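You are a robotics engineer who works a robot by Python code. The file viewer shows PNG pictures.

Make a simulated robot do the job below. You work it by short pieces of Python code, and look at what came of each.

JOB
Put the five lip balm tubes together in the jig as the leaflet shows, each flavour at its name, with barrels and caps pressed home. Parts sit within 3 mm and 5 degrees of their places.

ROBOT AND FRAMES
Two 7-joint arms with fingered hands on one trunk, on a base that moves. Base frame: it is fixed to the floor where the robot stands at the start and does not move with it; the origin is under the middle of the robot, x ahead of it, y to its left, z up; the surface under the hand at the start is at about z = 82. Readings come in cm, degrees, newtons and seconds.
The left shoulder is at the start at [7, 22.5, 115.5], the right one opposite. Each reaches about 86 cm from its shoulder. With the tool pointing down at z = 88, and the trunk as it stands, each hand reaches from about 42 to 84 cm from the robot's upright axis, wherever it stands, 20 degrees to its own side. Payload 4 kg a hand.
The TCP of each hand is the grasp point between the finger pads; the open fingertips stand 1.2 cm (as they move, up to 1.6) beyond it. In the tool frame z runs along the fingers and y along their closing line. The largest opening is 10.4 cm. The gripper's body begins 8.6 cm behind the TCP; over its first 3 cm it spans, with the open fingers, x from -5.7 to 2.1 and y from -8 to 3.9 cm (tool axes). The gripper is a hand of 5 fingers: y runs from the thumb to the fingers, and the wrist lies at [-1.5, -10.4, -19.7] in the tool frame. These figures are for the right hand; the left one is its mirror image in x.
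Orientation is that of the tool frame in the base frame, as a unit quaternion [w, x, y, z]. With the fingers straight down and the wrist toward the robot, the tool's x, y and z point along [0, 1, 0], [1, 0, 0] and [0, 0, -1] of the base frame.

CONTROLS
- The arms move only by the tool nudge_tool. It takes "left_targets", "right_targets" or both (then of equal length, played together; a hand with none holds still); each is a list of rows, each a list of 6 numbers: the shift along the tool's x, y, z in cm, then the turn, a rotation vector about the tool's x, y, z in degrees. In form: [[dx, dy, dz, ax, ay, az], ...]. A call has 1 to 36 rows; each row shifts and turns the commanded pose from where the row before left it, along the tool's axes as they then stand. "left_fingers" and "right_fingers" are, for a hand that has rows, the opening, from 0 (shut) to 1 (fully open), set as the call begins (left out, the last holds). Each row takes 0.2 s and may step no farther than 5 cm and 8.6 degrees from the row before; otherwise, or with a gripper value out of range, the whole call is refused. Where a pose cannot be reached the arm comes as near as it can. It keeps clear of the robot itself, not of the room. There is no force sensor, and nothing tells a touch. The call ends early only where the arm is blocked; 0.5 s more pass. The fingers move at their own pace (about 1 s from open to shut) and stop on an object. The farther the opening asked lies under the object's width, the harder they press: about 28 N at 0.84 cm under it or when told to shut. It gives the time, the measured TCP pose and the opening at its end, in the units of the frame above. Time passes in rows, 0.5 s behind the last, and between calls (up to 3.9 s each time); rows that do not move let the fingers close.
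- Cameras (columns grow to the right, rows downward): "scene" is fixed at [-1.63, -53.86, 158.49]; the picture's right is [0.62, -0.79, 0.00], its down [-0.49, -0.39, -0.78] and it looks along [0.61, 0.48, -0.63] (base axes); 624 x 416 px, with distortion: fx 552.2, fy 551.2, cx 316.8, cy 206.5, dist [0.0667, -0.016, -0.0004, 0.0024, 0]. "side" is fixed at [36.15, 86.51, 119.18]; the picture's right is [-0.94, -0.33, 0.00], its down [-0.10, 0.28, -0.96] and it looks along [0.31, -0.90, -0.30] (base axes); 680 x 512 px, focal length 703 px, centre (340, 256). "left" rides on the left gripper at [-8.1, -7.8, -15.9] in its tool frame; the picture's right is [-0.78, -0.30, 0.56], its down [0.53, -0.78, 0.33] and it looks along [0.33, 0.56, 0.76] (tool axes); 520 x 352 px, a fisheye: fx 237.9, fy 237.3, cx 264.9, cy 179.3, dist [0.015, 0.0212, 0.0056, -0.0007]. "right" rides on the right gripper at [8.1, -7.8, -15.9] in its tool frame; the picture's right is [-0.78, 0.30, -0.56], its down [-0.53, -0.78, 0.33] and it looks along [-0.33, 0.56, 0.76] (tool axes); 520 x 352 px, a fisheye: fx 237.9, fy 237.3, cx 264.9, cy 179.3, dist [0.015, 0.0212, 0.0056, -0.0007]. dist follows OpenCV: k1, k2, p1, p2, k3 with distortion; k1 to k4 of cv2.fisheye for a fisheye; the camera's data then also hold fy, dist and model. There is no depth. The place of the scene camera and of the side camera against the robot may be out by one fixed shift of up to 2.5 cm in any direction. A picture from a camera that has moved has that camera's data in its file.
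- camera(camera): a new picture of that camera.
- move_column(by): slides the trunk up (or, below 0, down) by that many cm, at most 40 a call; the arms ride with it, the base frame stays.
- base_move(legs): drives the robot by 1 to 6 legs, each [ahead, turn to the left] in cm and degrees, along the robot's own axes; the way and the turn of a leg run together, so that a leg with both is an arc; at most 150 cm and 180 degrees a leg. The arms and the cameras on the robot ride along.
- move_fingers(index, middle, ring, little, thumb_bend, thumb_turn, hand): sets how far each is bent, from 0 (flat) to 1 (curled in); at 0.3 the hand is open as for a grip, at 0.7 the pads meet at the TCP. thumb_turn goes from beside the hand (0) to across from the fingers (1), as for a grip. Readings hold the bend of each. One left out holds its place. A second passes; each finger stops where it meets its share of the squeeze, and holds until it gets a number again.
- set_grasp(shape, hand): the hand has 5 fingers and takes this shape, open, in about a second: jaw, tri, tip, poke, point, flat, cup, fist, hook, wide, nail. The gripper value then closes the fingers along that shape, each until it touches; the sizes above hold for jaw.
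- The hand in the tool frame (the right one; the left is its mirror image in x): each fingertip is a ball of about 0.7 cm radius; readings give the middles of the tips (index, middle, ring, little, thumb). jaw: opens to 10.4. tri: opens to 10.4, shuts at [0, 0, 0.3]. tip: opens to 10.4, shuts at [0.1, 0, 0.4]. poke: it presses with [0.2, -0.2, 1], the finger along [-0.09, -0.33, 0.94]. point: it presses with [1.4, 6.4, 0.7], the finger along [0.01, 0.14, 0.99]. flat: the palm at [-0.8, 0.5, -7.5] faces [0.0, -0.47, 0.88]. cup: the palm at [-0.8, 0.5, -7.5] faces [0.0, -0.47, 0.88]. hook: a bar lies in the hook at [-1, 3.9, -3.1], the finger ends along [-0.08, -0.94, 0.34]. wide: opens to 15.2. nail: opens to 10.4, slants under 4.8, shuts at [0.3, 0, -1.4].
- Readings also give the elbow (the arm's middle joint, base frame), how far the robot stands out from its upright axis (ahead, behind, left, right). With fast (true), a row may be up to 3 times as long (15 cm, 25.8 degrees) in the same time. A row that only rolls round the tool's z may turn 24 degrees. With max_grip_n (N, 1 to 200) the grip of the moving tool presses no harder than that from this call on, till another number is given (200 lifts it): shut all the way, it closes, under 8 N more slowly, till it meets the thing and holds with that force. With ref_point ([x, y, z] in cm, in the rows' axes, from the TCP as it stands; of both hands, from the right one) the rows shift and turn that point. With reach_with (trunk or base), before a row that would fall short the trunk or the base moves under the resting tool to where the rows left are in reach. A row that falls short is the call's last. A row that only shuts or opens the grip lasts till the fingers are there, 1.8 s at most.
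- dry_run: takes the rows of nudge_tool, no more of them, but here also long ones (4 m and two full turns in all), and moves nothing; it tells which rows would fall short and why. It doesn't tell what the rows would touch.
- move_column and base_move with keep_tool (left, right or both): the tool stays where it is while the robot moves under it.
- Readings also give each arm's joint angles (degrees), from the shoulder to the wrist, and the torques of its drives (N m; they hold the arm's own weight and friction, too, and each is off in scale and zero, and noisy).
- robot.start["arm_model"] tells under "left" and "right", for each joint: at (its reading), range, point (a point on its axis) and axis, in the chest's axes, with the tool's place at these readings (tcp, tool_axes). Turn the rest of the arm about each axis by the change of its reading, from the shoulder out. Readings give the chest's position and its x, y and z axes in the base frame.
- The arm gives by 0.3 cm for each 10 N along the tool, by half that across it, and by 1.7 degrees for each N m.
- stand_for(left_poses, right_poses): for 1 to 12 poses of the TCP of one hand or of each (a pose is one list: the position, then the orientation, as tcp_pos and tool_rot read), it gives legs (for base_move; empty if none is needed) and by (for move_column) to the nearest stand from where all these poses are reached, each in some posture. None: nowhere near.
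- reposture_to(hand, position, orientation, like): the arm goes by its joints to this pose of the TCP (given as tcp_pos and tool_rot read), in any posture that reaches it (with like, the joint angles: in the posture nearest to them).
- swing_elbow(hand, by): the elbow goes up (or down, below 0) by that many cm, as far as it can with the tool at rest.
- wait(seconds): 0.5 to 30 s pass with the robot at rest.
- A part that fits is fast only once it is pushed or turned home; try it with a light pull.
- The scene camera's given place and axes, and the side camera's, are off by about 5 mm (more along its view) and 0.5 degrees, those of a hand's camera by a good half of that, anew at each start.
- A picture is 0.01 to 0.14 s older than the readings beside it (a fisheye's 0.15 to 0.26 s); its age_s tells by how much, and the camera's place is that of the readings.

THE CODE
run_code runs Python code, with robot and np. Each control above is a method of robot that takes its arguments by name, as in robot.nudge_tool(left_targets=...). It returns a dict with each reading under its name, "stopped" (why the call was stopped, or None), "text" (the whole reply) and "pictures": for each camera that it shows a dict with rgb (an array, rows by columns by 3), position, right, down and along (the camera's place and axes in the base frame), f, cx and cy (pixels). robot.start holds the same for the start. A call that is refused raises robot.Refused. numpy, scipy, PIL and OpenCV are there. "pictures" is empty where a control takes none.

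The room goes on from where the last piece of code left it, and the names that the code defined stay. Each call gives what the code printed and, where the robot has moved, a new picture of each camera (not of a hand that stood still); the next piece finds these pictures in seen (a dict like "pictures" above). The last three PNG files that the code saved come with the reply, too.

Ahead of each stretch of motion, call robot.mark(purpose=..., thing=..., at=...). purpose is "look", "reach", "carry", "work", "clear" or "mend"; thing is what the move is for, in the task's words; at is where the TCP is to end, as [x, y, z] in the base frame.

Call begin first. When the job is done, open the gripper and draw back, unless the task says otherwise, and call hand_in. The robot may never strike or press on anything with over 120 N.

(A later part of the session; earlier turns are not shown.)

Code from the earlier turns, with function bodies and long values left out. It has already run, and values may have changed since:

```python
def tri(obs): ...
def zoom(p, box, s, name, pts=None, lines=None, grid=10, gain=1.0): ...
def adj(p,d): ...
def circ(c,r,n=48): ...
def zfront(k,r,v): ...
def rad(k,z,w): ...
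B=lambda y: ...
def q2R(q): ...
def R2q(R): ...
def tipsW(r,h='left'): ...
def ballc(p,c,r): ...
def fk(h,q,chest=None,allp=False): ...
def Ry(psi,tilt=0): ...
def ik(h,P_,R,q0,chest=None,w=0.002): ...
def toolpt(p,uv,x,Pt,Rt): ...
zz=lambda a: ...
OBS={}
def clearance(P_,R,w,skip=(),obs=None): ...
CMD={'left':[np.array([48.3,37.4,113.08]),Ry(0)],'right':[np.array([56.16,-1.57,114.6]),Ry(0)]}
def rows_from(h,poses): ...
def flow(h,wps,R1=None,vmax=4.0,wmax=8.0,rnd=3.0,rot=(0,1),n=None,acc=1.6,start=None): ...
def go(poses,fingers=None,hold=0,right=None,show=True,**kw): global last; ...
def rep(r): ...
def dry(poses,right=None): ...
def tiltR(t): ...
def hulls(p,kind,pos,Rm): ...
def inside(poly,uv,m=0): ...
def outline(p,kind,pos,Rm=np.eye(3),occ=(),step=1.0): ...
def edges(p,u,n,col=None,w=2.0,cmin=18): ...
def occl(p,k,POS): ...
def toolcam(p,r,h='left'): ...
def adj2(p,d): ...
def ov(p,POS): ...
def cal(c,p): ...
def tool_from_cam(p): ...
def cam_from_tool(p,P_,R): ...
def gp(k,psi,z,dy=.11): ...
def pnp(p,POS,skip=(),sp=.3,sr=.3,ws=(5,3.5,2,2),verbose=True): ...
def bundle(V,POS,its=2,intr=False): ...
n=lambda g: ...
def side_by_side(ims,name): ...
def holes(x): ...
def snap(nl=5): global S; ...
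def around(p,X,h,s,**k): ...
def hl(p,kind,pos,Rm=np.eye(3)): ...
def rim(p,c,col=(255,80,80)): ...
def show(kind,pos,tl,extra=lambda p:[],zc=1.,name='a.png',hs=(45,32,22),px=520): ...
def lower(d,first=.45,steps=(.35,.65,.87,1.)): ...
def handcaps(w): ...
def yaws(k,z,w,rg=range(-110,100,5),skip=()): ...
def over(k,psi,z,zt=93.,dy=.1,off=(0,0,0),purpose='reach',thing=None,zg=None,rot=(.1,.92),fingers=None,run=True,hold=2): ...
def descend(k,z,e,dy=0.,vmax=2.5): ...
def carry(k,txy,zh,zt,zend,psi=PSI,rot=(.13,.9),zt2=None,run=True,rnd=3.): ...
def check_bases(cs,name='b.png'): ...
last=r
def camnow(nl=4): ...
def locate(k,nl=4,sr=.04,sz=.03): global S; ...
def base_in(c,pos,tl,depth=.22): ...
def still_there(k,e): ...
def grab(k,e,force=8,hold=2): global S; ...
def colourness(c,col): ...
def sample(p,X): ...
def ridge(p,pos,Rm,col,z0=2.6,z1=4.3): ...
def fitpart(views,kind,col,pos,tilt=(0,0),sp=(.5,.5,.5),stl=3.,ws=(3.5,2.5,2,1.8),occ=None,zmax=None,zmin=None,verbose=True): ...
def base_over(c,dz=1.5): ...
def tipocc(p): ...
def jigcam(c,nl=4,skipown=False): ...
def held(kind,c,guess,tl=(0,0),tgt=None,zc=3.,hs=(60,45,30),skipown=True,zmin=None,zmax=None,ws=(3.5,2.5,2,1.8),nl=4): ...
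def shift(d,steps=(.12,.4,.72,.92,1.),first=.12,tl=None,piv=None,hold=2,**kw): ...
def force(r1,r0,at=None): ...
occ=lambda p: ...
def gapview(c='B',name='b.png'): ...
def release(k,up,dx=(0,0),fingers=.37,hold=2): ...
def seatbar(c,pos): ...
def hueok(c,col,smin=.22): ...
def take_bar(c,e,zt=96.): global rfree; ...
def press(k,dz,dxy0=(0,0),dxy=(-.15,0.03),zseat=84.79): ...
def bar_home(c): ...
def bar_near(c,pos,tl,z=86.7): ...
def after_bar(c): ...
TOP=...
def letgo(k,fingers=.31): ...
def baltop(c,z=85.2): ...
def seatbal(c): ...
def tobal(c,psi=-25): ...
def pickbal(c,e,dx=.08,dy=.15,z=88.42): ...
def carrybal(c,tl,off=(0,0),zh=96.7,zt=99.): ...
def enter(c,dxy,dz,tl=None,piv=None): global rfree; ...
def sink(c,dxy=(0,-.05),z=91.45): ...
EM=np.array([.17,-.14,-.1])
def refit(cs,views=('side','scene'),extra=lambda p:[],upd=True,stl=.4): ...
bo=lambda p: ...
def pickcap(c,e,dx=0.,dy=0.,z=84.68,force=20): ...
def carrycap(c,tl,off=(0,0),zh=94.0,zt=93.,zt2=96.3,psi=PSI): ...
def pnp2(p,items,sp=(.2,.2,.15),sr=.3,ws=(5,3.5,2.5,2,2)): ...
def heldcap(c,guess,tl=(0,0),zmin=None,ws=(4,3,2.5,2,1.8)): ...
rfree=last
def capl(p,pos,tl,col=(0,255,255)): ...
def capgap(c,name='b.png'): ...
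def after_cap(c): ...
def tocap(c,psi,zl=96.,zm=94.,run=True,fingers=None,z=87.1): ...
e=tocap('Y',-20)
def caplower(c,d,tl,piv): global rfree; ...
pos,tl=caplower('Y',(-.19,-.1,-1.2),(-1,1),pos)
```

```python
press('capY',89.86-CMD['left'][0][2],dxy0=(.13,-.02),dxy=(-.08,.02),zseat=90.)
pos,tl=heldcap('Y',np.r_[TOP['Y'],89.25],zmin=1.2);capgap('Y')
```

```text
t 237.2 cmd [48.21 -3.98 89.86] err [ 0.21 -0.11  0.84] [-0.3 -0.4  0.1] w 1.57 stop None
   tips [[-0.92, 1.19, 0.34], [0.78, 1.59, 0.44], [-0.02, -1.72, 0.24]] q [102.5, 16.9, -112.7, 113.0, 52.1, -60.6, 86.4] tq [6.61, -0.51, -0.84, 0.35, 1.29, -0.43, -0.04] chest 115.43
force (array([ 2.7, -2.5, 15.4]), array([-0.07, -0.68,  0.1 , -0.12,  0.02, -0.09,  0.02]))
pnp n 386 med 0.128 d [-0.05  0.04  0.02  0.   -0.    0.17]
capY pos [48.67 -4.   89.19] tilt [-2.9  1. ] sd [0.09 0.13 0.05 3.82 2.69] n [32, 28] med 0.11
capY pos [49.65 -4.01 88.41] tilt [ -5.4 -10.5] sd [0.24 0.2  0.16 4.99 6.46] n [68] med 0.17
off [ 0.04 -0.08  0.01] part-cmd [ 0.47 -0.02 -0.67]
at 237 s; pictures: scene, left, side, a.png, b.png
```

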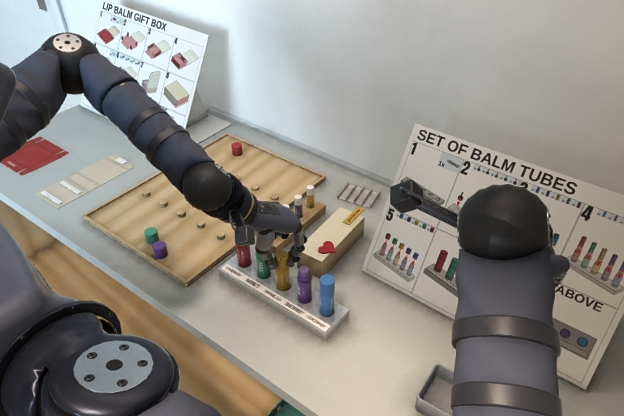

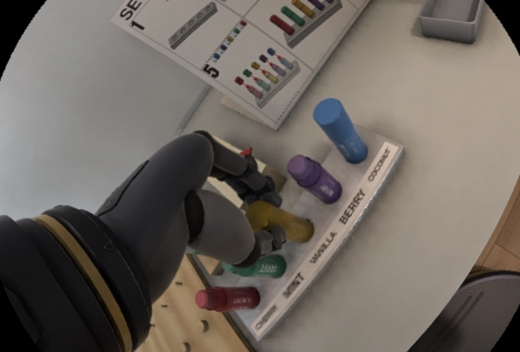

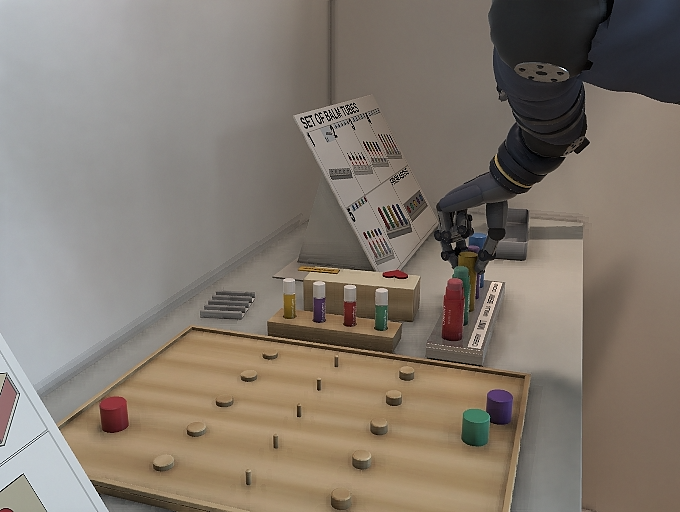

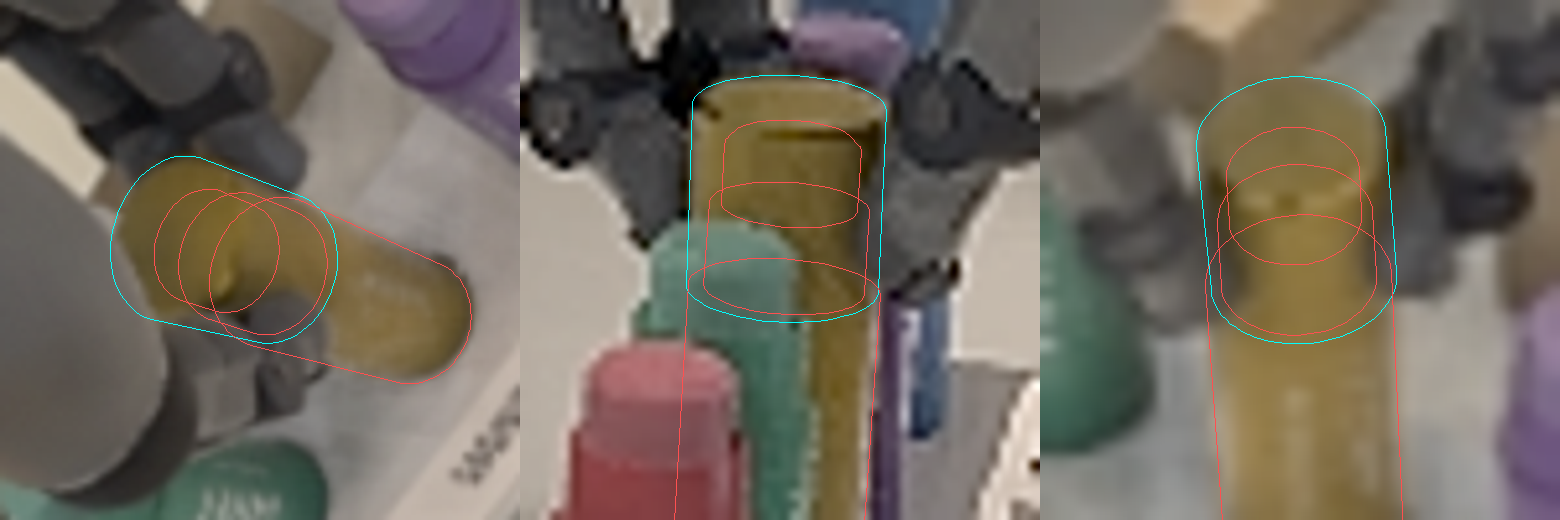

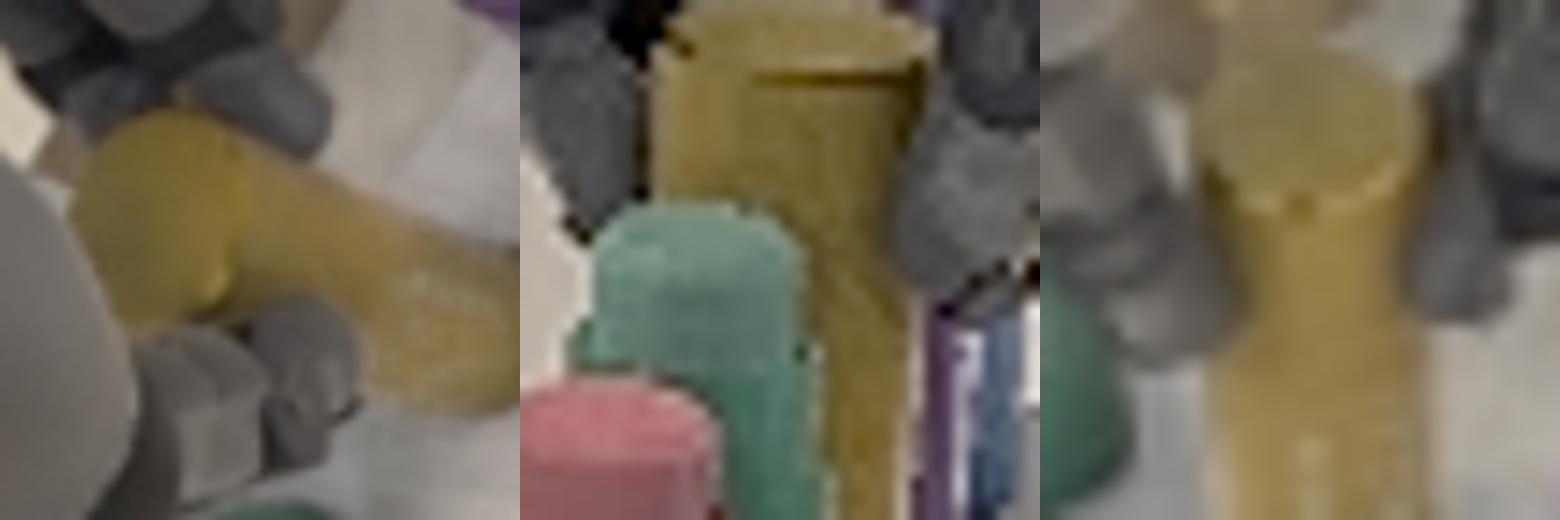

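```python
release('capY',1.1,(.08,-.03),fingers=.37)
after_cap('Y')
```

```text
t 238.5 cmd [48.29 -4.01 90.96] err [ 0.16 -0.1  -0.01] [0.1 0.3 0.3] w 3.77 stop None
   tips [[-0.9, 2.64, 0.45], [0.8, 2.65, 0.39], [0.12, -2.72, 0.32]] q [103.4, 16.7, -112.9, 112.8, 53.7, -60.2, 86.0] tq [14.12, 0.28, 5.37, -1.67, -0.58, -0.03, 0.07] chest 115.47
pnp n 333 med 0.143 d [-0.08  0.09 -0.06  0.03  0.06  0.19]
doneY pos [48.67 -4.04 83.38] tilt [-0.4  0.2] sd [0.04 0.06 0.02 0.44 0.38] n [113, 95, 110] med 0.22
cap top [48.7  -3.98 91.78] base vs pocket [-0.12 -0.02]
at 238 s; pictures: scene, left, side, a.png, b.png
```

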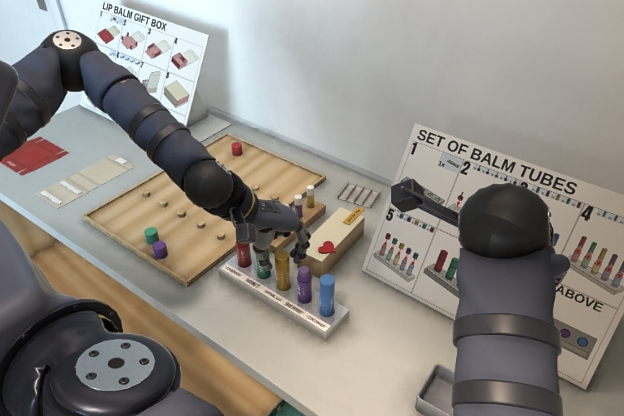

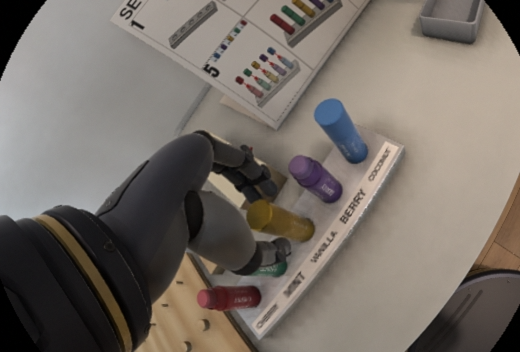

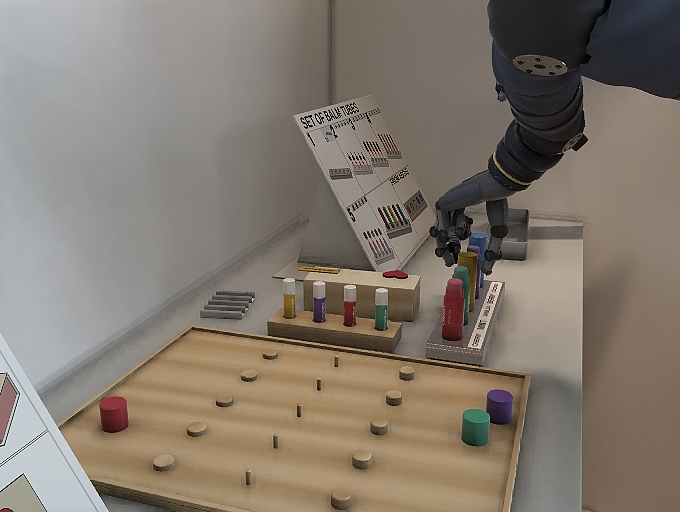

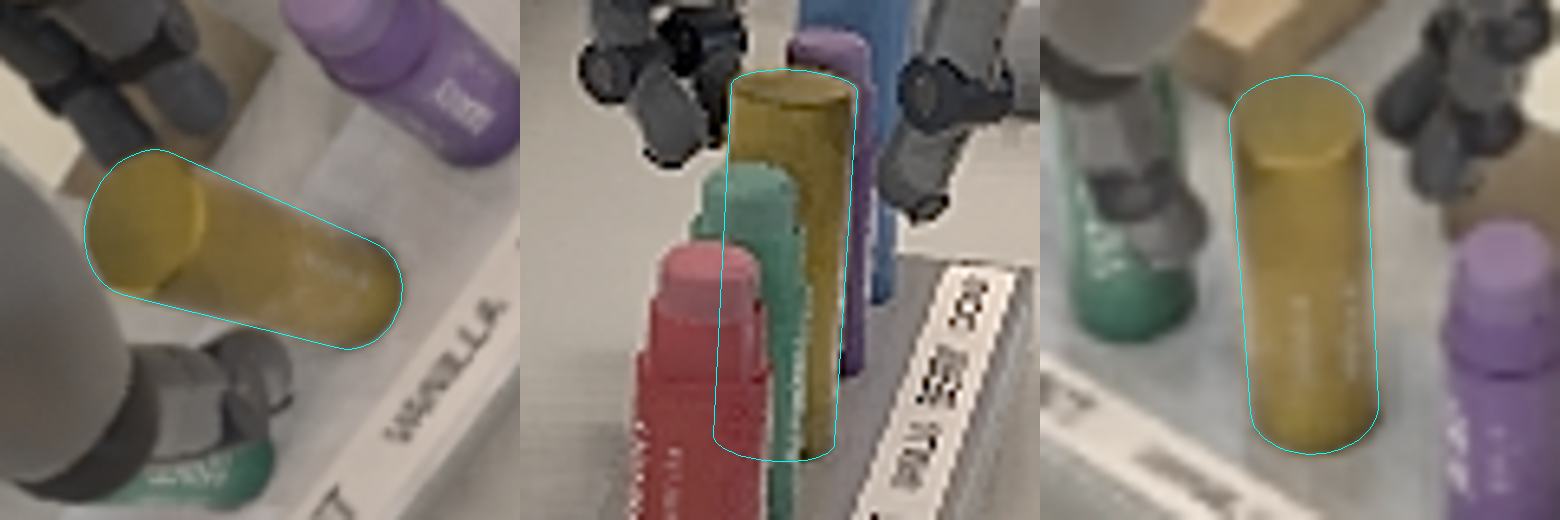

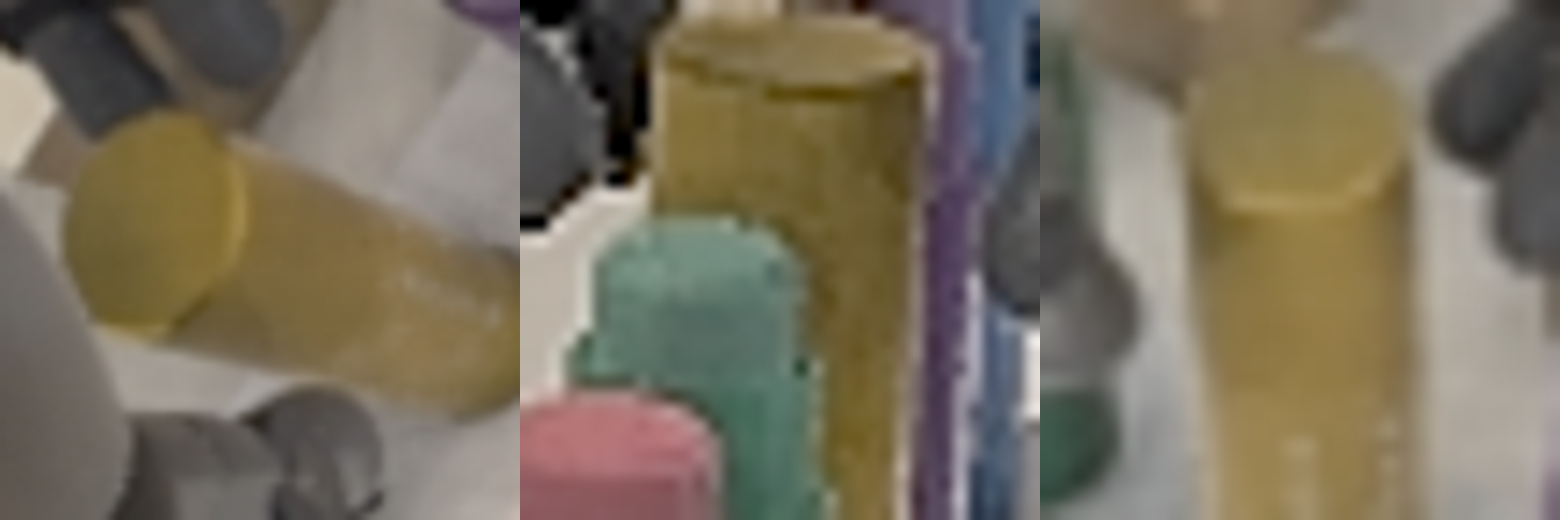

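```python
yaws('capG',84.6,3.8,range(-50,10,5))
e=tocap('G',-25,zl=96.2,zm=93.)
```

```text
capG -50:1.1 -45:1.5 -40:1.4 -35:1.3 -30:1.2 -25:1.1 -20:1.0 -15:1.0 -10:0.9 -5:0.9 0:0.9 5:0.9
12 rows [0.3, 2.2, 2.9, 2.8, 2.3, 4.0, 7.2, 7.2, 6.7, 3.8, 1.8, 1.1]
t 241.4 cmd [42.24 26.52 87.1 ] err [ 0.26  0.21 -0.07] [-0.1 -0.3 -0. ] w 3.81 stop None
   tips [[-0.9, 2.64, 0.45], [0.8, 2.65, 0.39], [0.12, -2.72, 0.32]] q [106.9, 80.5, -127.0, 132.2, 53.1, -42.1, 41.7] tq [6.49, -2.34, 4.87, 0.78, -0.33, 0.55, 0.18] chest 115.29
pnp n 161 med 0.082 d [-0.04  0.01  0.01  0.01 -0.    0.24 -0.09]
tool-cmd [ 0.35  0.18 -0.16] [-0.02 -0.16  0.23] tool-reading [ 0.09 -0.03 -0.09] part in tool [-0.29 -0.05  4.34]
at 241 s; pictures: scene, left, side, a.png
```

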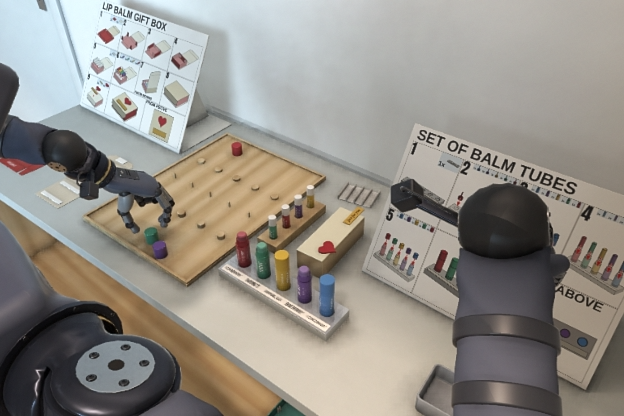

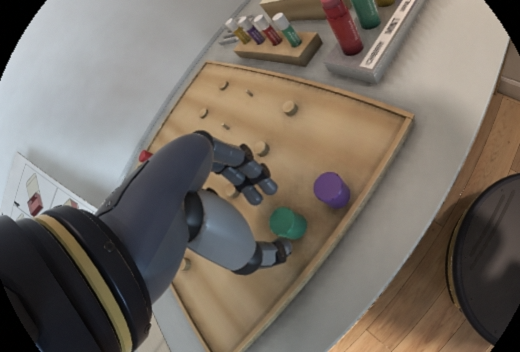

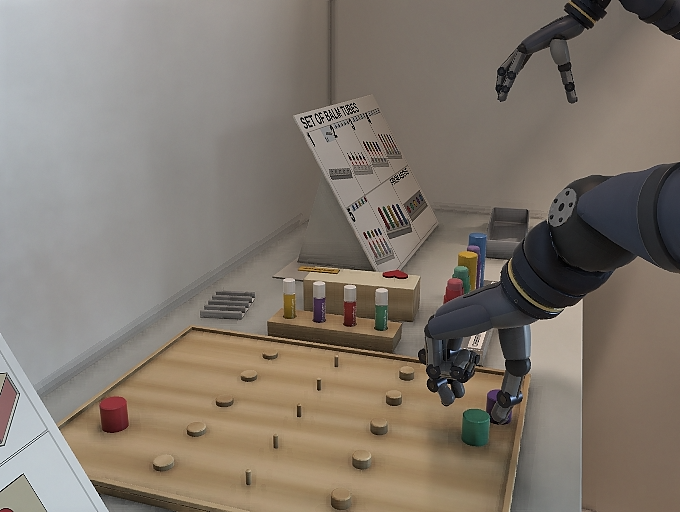

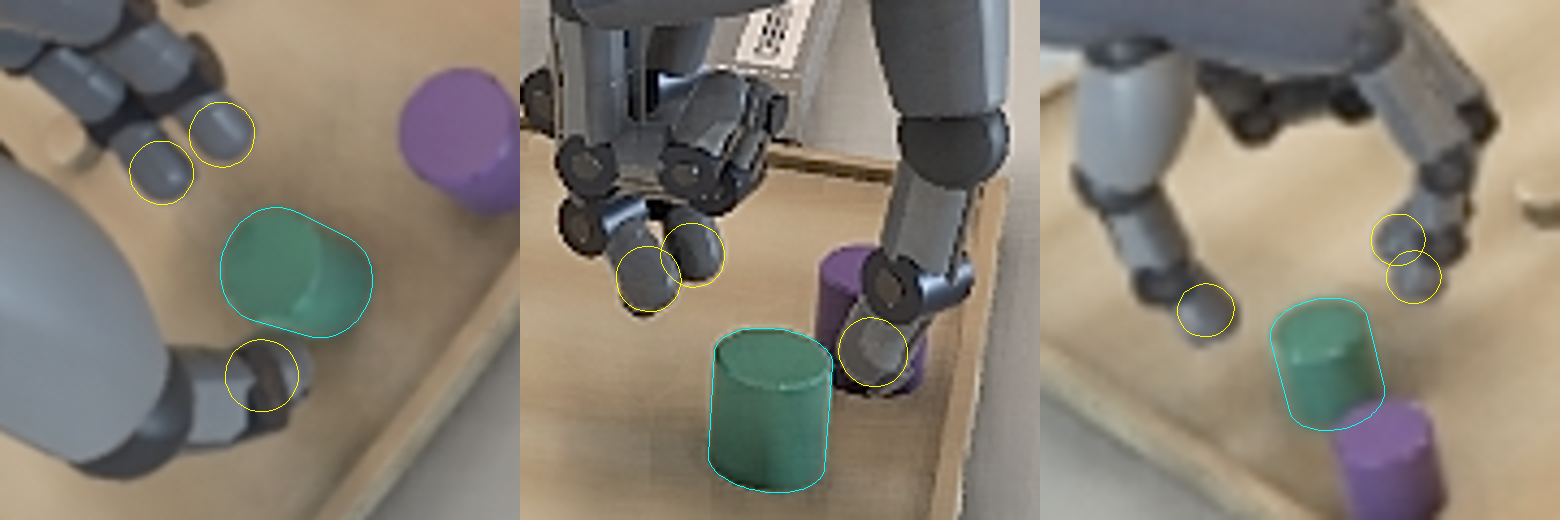

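```python
a,pos,tl=pickcap('G',.7*e+.3*EM,z=84.68)
```

```text
t 243.0 cmd [42.14 26.37 84.68] err [ 0.03  0.15 -0.11] [-0.1 -0.3 -0. ] w 3.81 stop None
   tips [[-0.9, 2.64, 0.45], [0.8, 2.65, 0.39], [0.12, -2.72, 0.32]] q [99.2, 79.1, -124.6, 131.2, 46.0, -39.8, 46.3] tq [6.8, -2.03, 4.68, 0.77, -0.32, 0.58, 0.12] chest 115.35
colour share 1.0
t 244.5 cmd [42.14 26.37 84.68] err [ 0.04  0.15 -0.09] [-0.1 -0.3 -0. ] w 1.93 stop None
   tips [[-0.86, 1.34, 0.44], [0.84, 1.58, 0.29], [0.05, -1.88, 0.33]] q [99.3, 79.1, -124.6, 131.2, 46.1, -39.9, 46.3] tq [6.44, -1.66, 4.47, 0.88, -0.37, 0.56, 0.15] chest 115.34
pnp n 122 med 0.096 d [ 0.01 -0.07  0.01  0.01 -0.05  0.27 -0.14]
tool-cmd [ 0.19  0.05 -0.17] part in tool [0.08 0.08 1.91]
capG pos [42.23 26.6  82.61] tilt [-1.2  0.1] sd [0.02 0.02 0.01 0.75 0.94] n [113, 42, 121] med 0.12
moved [-0.21  0.14  0.01] in tool [ 0.11 -0.17  1.9 ]
at 245 s; pictures: scene, left, side, a.png
```

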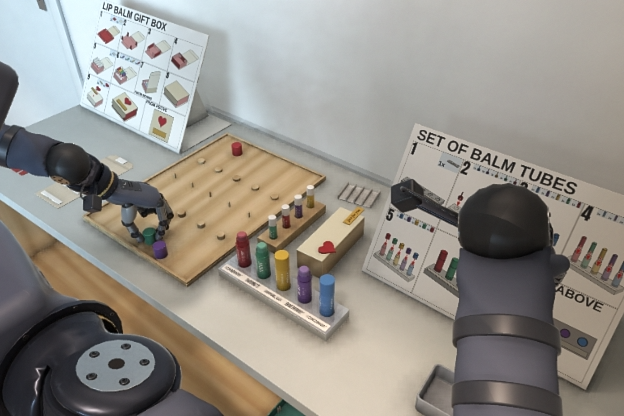

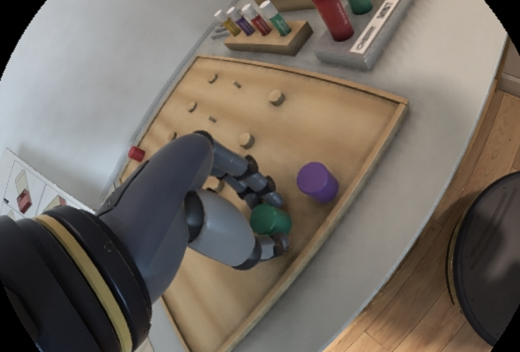

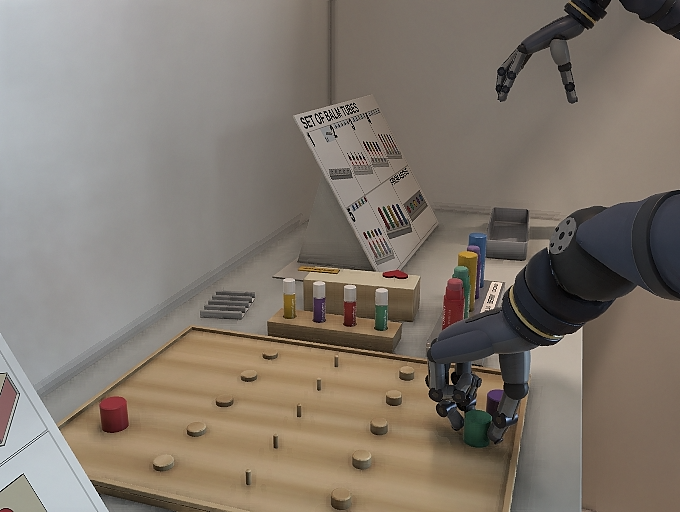

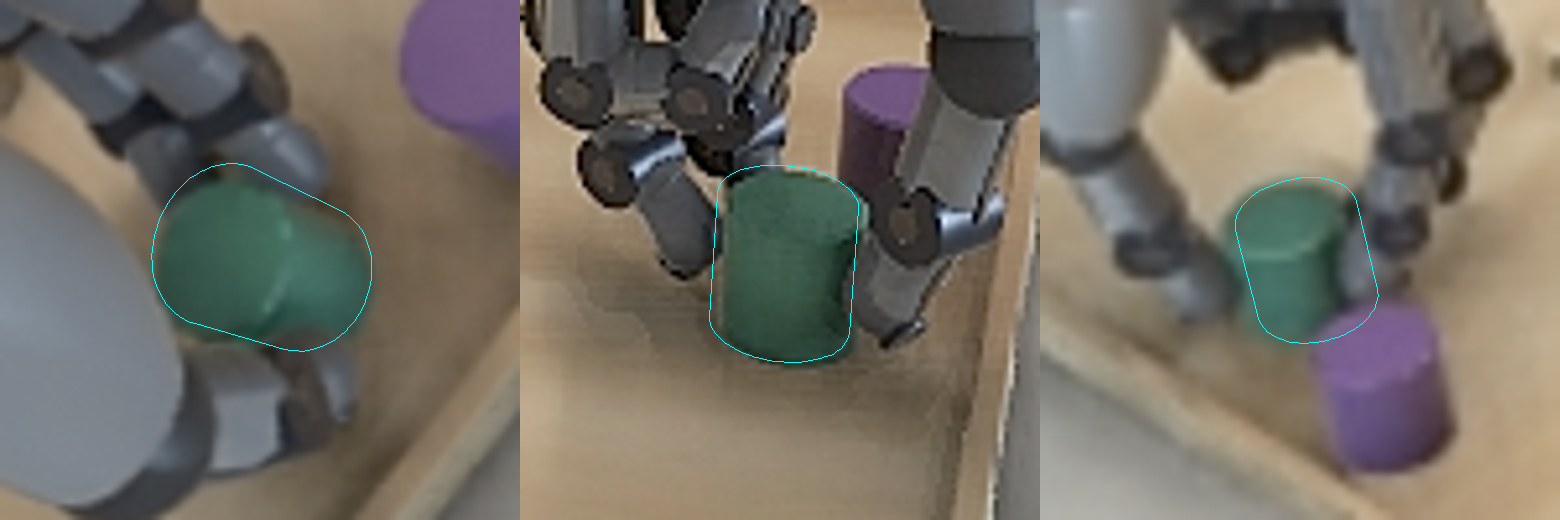

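```python
pos,tl=carrycap('G',(0,.5),off=(.1,.0),zh=94.0,zt=95.,zt2=96.3)
```

```text
11 rows, cap clearance [2.3, 2.9, 6.3, 7.9, 8.3, 7.6, 3.9, 2.5, 2.6, 1.3, 0.5] hand (np.float64(2.060346443857897), 'jY')
t 247.3 cmd [48.44  0.97 94.  ] err [ 0.34  0.07 -0.03] [-0.1  0.2 -0. ] w 1.75 stop None
   tips [[-0.89, 1.28, 0.33], [0.84, 1.58, 0.29], [0.11, -1.78, 0.35]] q [101.4, 28.9, -106.1, 118.0, 56.9, -62.4, 75.9] tq [14.08, 0.3, 5.86, -0.89, -0.67, 0.07, 0.12] chest 115.59
pnp n 329 med 0.131 d [-0.01 -0.14 -0.12  0.14  0.16  0.52]
capG pos [48.94  1.07 92.03] tilt [-2.5 -0.3] sd [0.03 0.05 0.02 1.35 1.74] n [72, 38] med 0.12
capG pos [49.24  0.85 91.84] tilt [-6.7 -5.3] sd [0.15 0.16 0.36 4.01 6.05] n [63] med 0.19
off [0.25 0.14 2.85] part-cmd [ 0.5   0.11 -1.97]
at 247 s; pictures: scene, left, side, a.png
```

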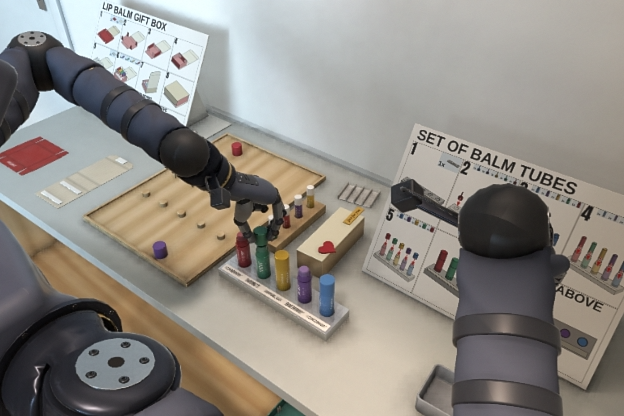

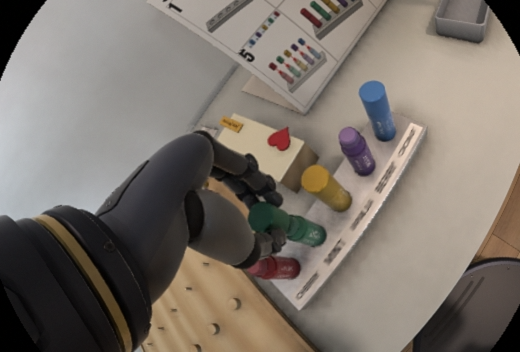

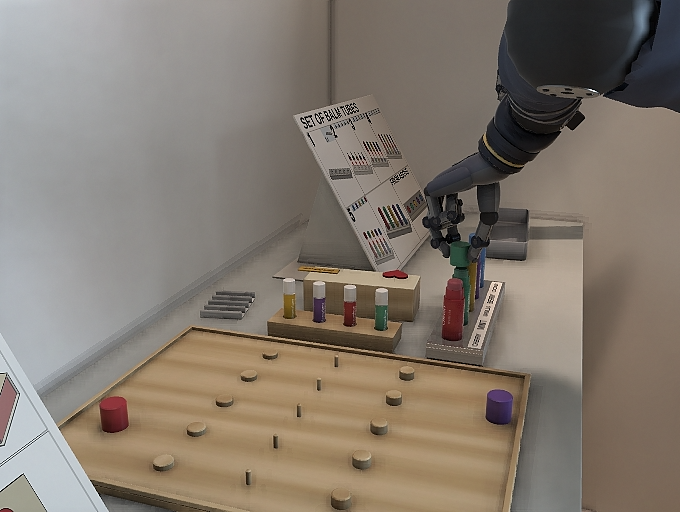

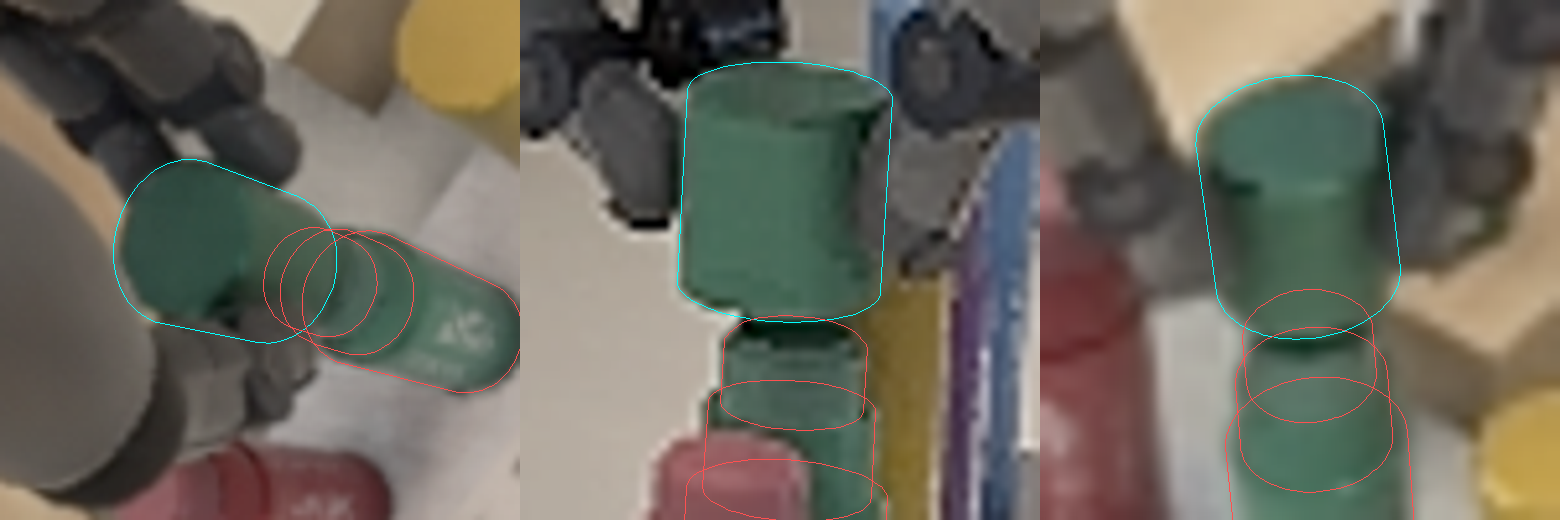

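```python
TOP['G']=np.array([48.73,.94])
pos,tl=caplower('G',(-.15,-.13,-1.3),(-1,0),pos)
```

```text
t 248.7 cmd [48.29  0.8  92.7 ] err [ 0.18 -0.    0.04] [-0.1 -0.1  0.3] w 1.8 stop None
   tips [[-0.89, 1.28, 0.33], [0.84, 1.58, 0.29], [0.11, -1.78, 0.35]] q [100.0, 27.7, -106.8, 117.9, 54.5, -63.3, 77.2] tq [13.29, -0.47, 5.55, -1.16, -0.67, 0.13, 0.13] chest 115.59
(array([-0.9,  1.1,  2.1]), array([-0.14, -0.48,  0.13, -0.09,  0.01, -0.05, -0.01]))
pnp n 353 med 0.111 d [ 0.03 -0.1  -0.13  0.09  0.05  0.45]
capG pos [48.78  0.84 90.79] tilt [-1.7 -0. ] sd [0.03 0.06 0.02 1.54 1.79] n [53, 42] med 0.15
capG pos [49.53  1.06 89.81] tilt [-1.7 -1.1] sd [0.2  0.07 0.18 2.32 5.36] n [82] med 0.25
off [ 0.05 -0.1   1.61] part-cmd [ 0.5   0.04 -1.91]
middle off [ 0.05 -0.06]
at 249 s; pictures: scene, left, side, a.png
```

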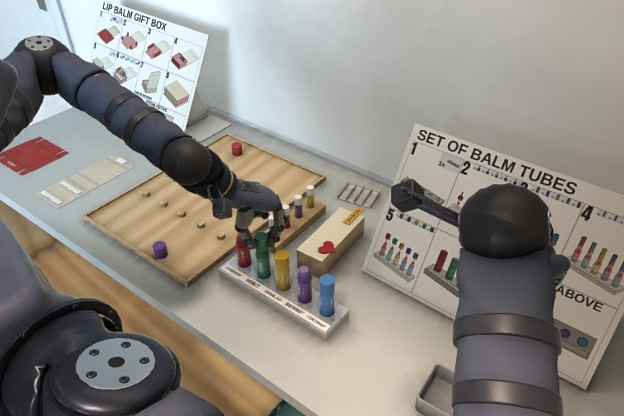

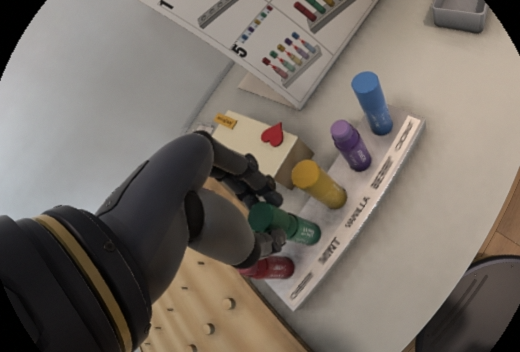

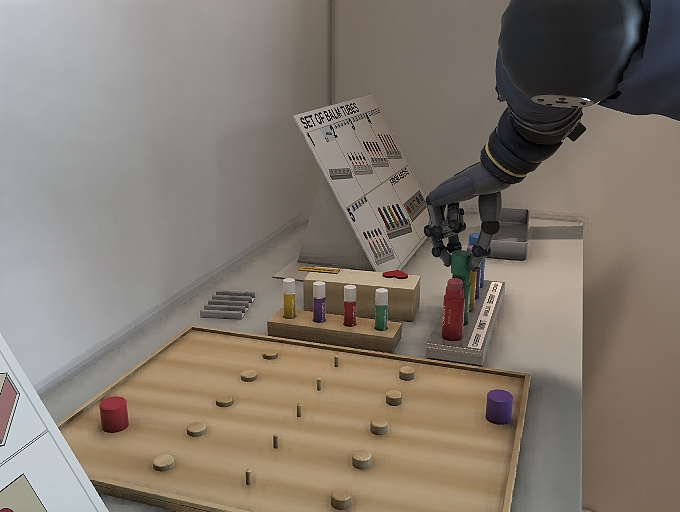

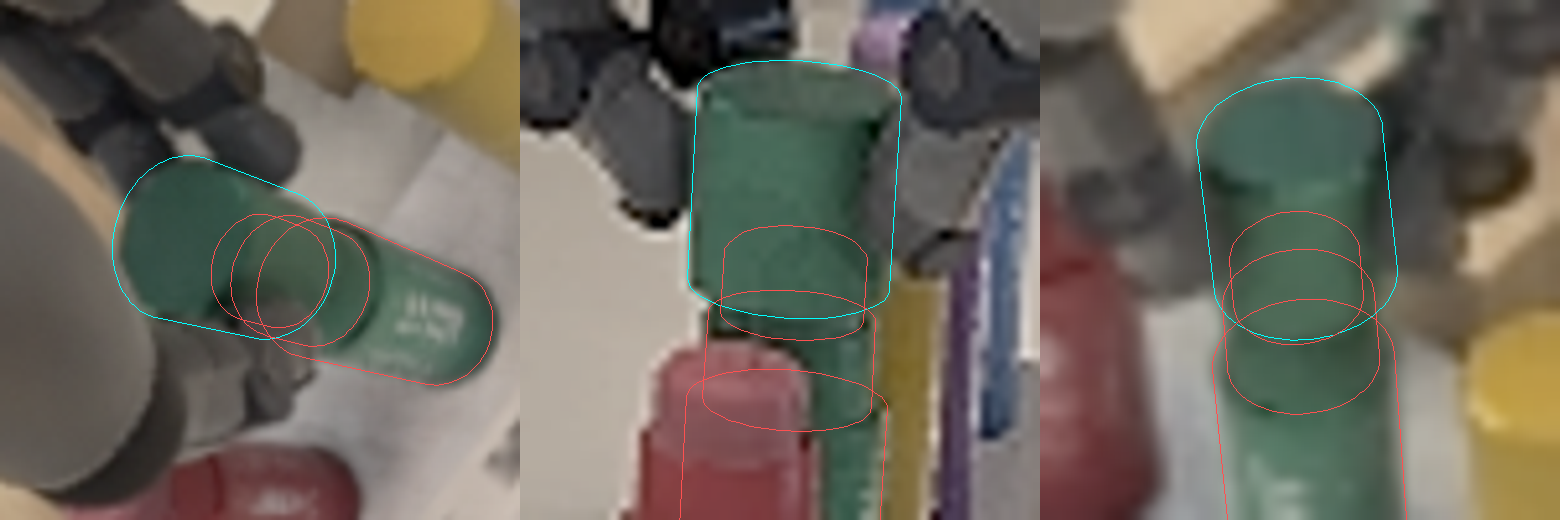

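```python
press('capG',89.78-CMD['left'][0][2],dxy0=(-.03,.08),dxy=(-.08,.05),zseat=90.)
pos,tl=heldcap('G',np.r_[TOP['G'],89.25],zmin=1.2);capgap('G')
```

```text
t 250.4 cmd [48.18  0.93 89.78] err [ 0.3  -0.17  0.88] [-0.5 -0.8 -0. ] w 1.81 stop None
   tips [[-0.89, 1.03, 0.29], [1.03, 1.49, 0.2], [0.11, -1.78, 0.35]] q [96.9, 27.8, -107.8, 117.6, 49.8, -62.6, 78.7] tq [5.17, -0.25, -1.83, -0.4, 1.15, -0.64, -0.02] chest 115.55
force (array([ 0. , -0.4, 20.3]), array([-0.4 , -0.17,  0.21,  0.06, -0.03, -0.08,  0.02]))
pnp n 403 med 0.159 d [-0.05 -0.05 -0.04 -0.06 -0.14  0.48]
capG pos [48.71  0.85 89.17] tilt [-5.2  0.1] sd [0.15 0.09 0.05 3.47 3.93] n [19, 36] med 0.14
capG pos [49.26  0.85 88.59] tilt [-4.9 -4.8] sd [0.18 0.12 0.15 3.01 5.15] n [60] med 0.1
off [-0.02 -0.09 -0.01] part-cmd [ 0.53 -0.08 -0.61]
at 250 s; pictures: scene, left, side, a.png, b.png
```

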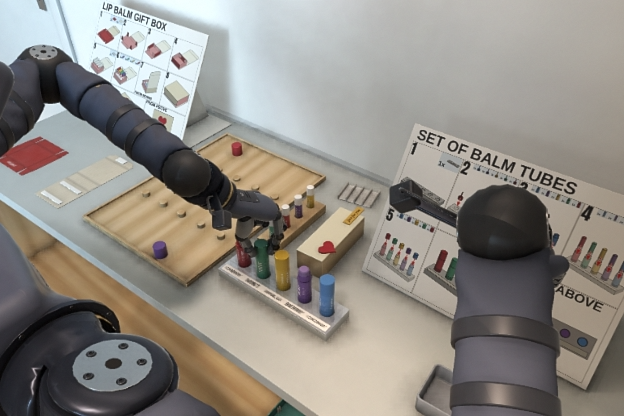

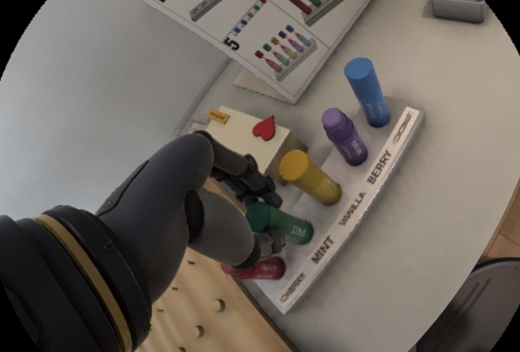

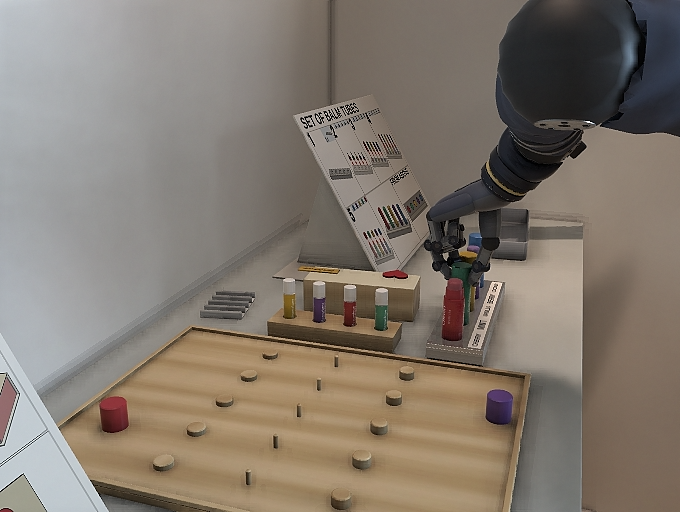

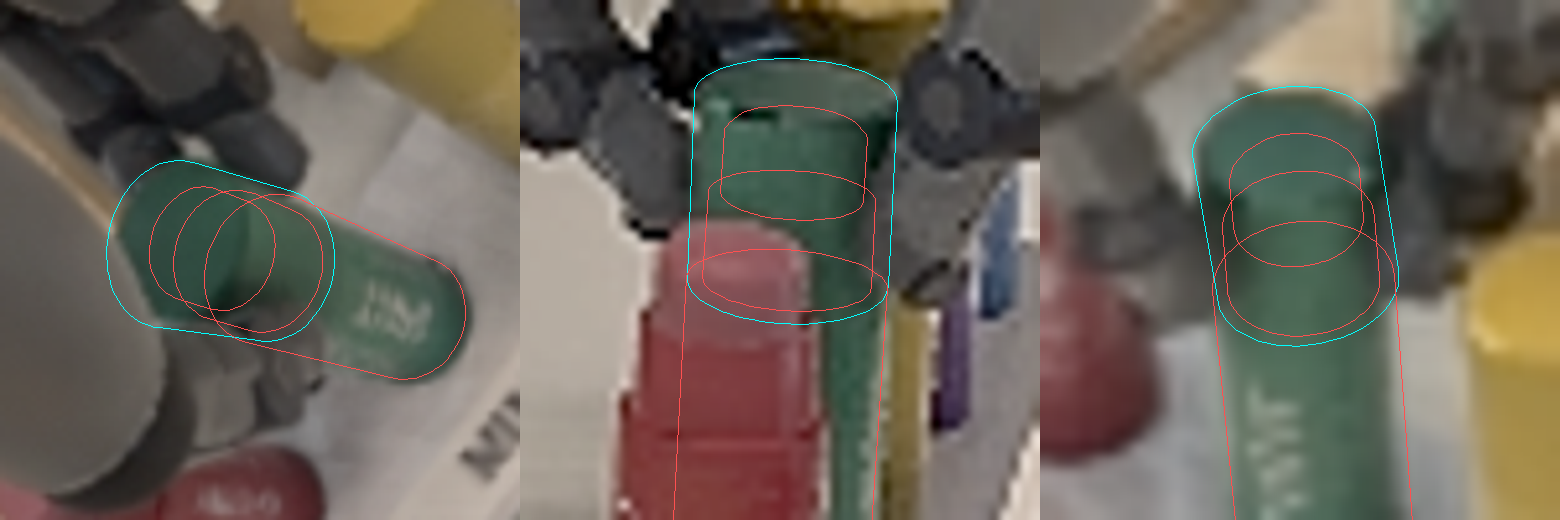

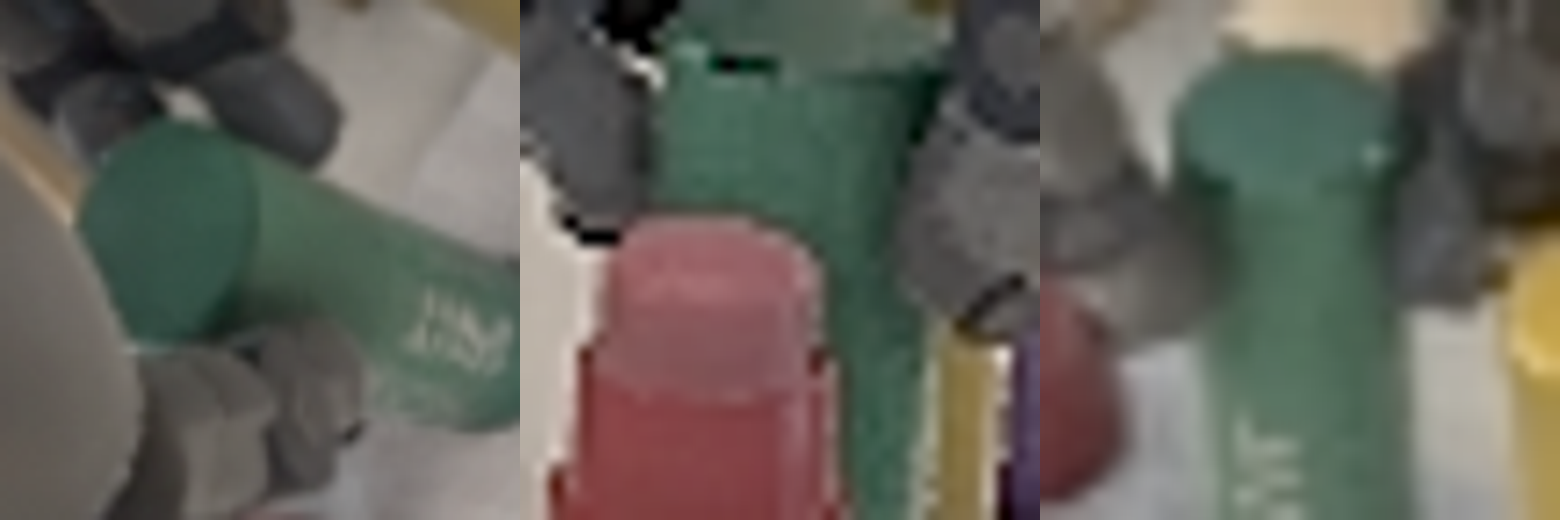

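```python
release('capG',1.15,(.1,-.03),fingers=.35)
after_cap('G')
yaws('capP',84.75,3.6,range(-80,50,10))
rim=np.array(OBS['rim']);print(rim[np.argsort(np.hypot(rim[:,0]-38.3,rim[:,1]-22.8))[:4]])
```

```text
t 251.6 cmd [48.28  0.9  90.93] err [ 0.19 -0.07 -0.09] [-0.1 -0.   0.1] w 3.68 stop None
   tips [[-0.87, 2.57, 0.38], [0.91, 2.55, 0.26], [-0.03, -2.62, 0.25]] q [98.3, 27.5, -108.6, 117.7, 51.4, -62.3, 78.8] tq [13.67, -0.49, 5.51, -0.85, -0.61, 0.09, 0.11] chest 115.51
pnp n 382 med 0.137 d [-0.06 -0.06 -0.21  0.1   0.    0.5 ]
doneG pos [48.65  1.07 83.37] tilt [0.5 0.2] sd [0.04 0.07 0.03 0.54 0.33] n [93, 76, 51] med 0.2
cap top [48.67  1.   91.77] base vs pocket [-0.06  0.09]
capP -80:1.3 -70:1.0 -60:0.8 -50:0.6 -40:0.6 -30:0.5 -20:0.5 -10:0.5 0:0.5 10:0.5 20:0.5 30:0.5 40:0.6
[[38.31413482 22.60527183  0.4        83.        ]
 [38.30735442 23.01996355  0.4        83.        ]
 [38.32091523 22.19058011  0.4        83.        ]
 [38.30057401 23.43465527  0.4        83.        ]]
at 252 s; pictures: scene, left, side, a.png, b.png
```

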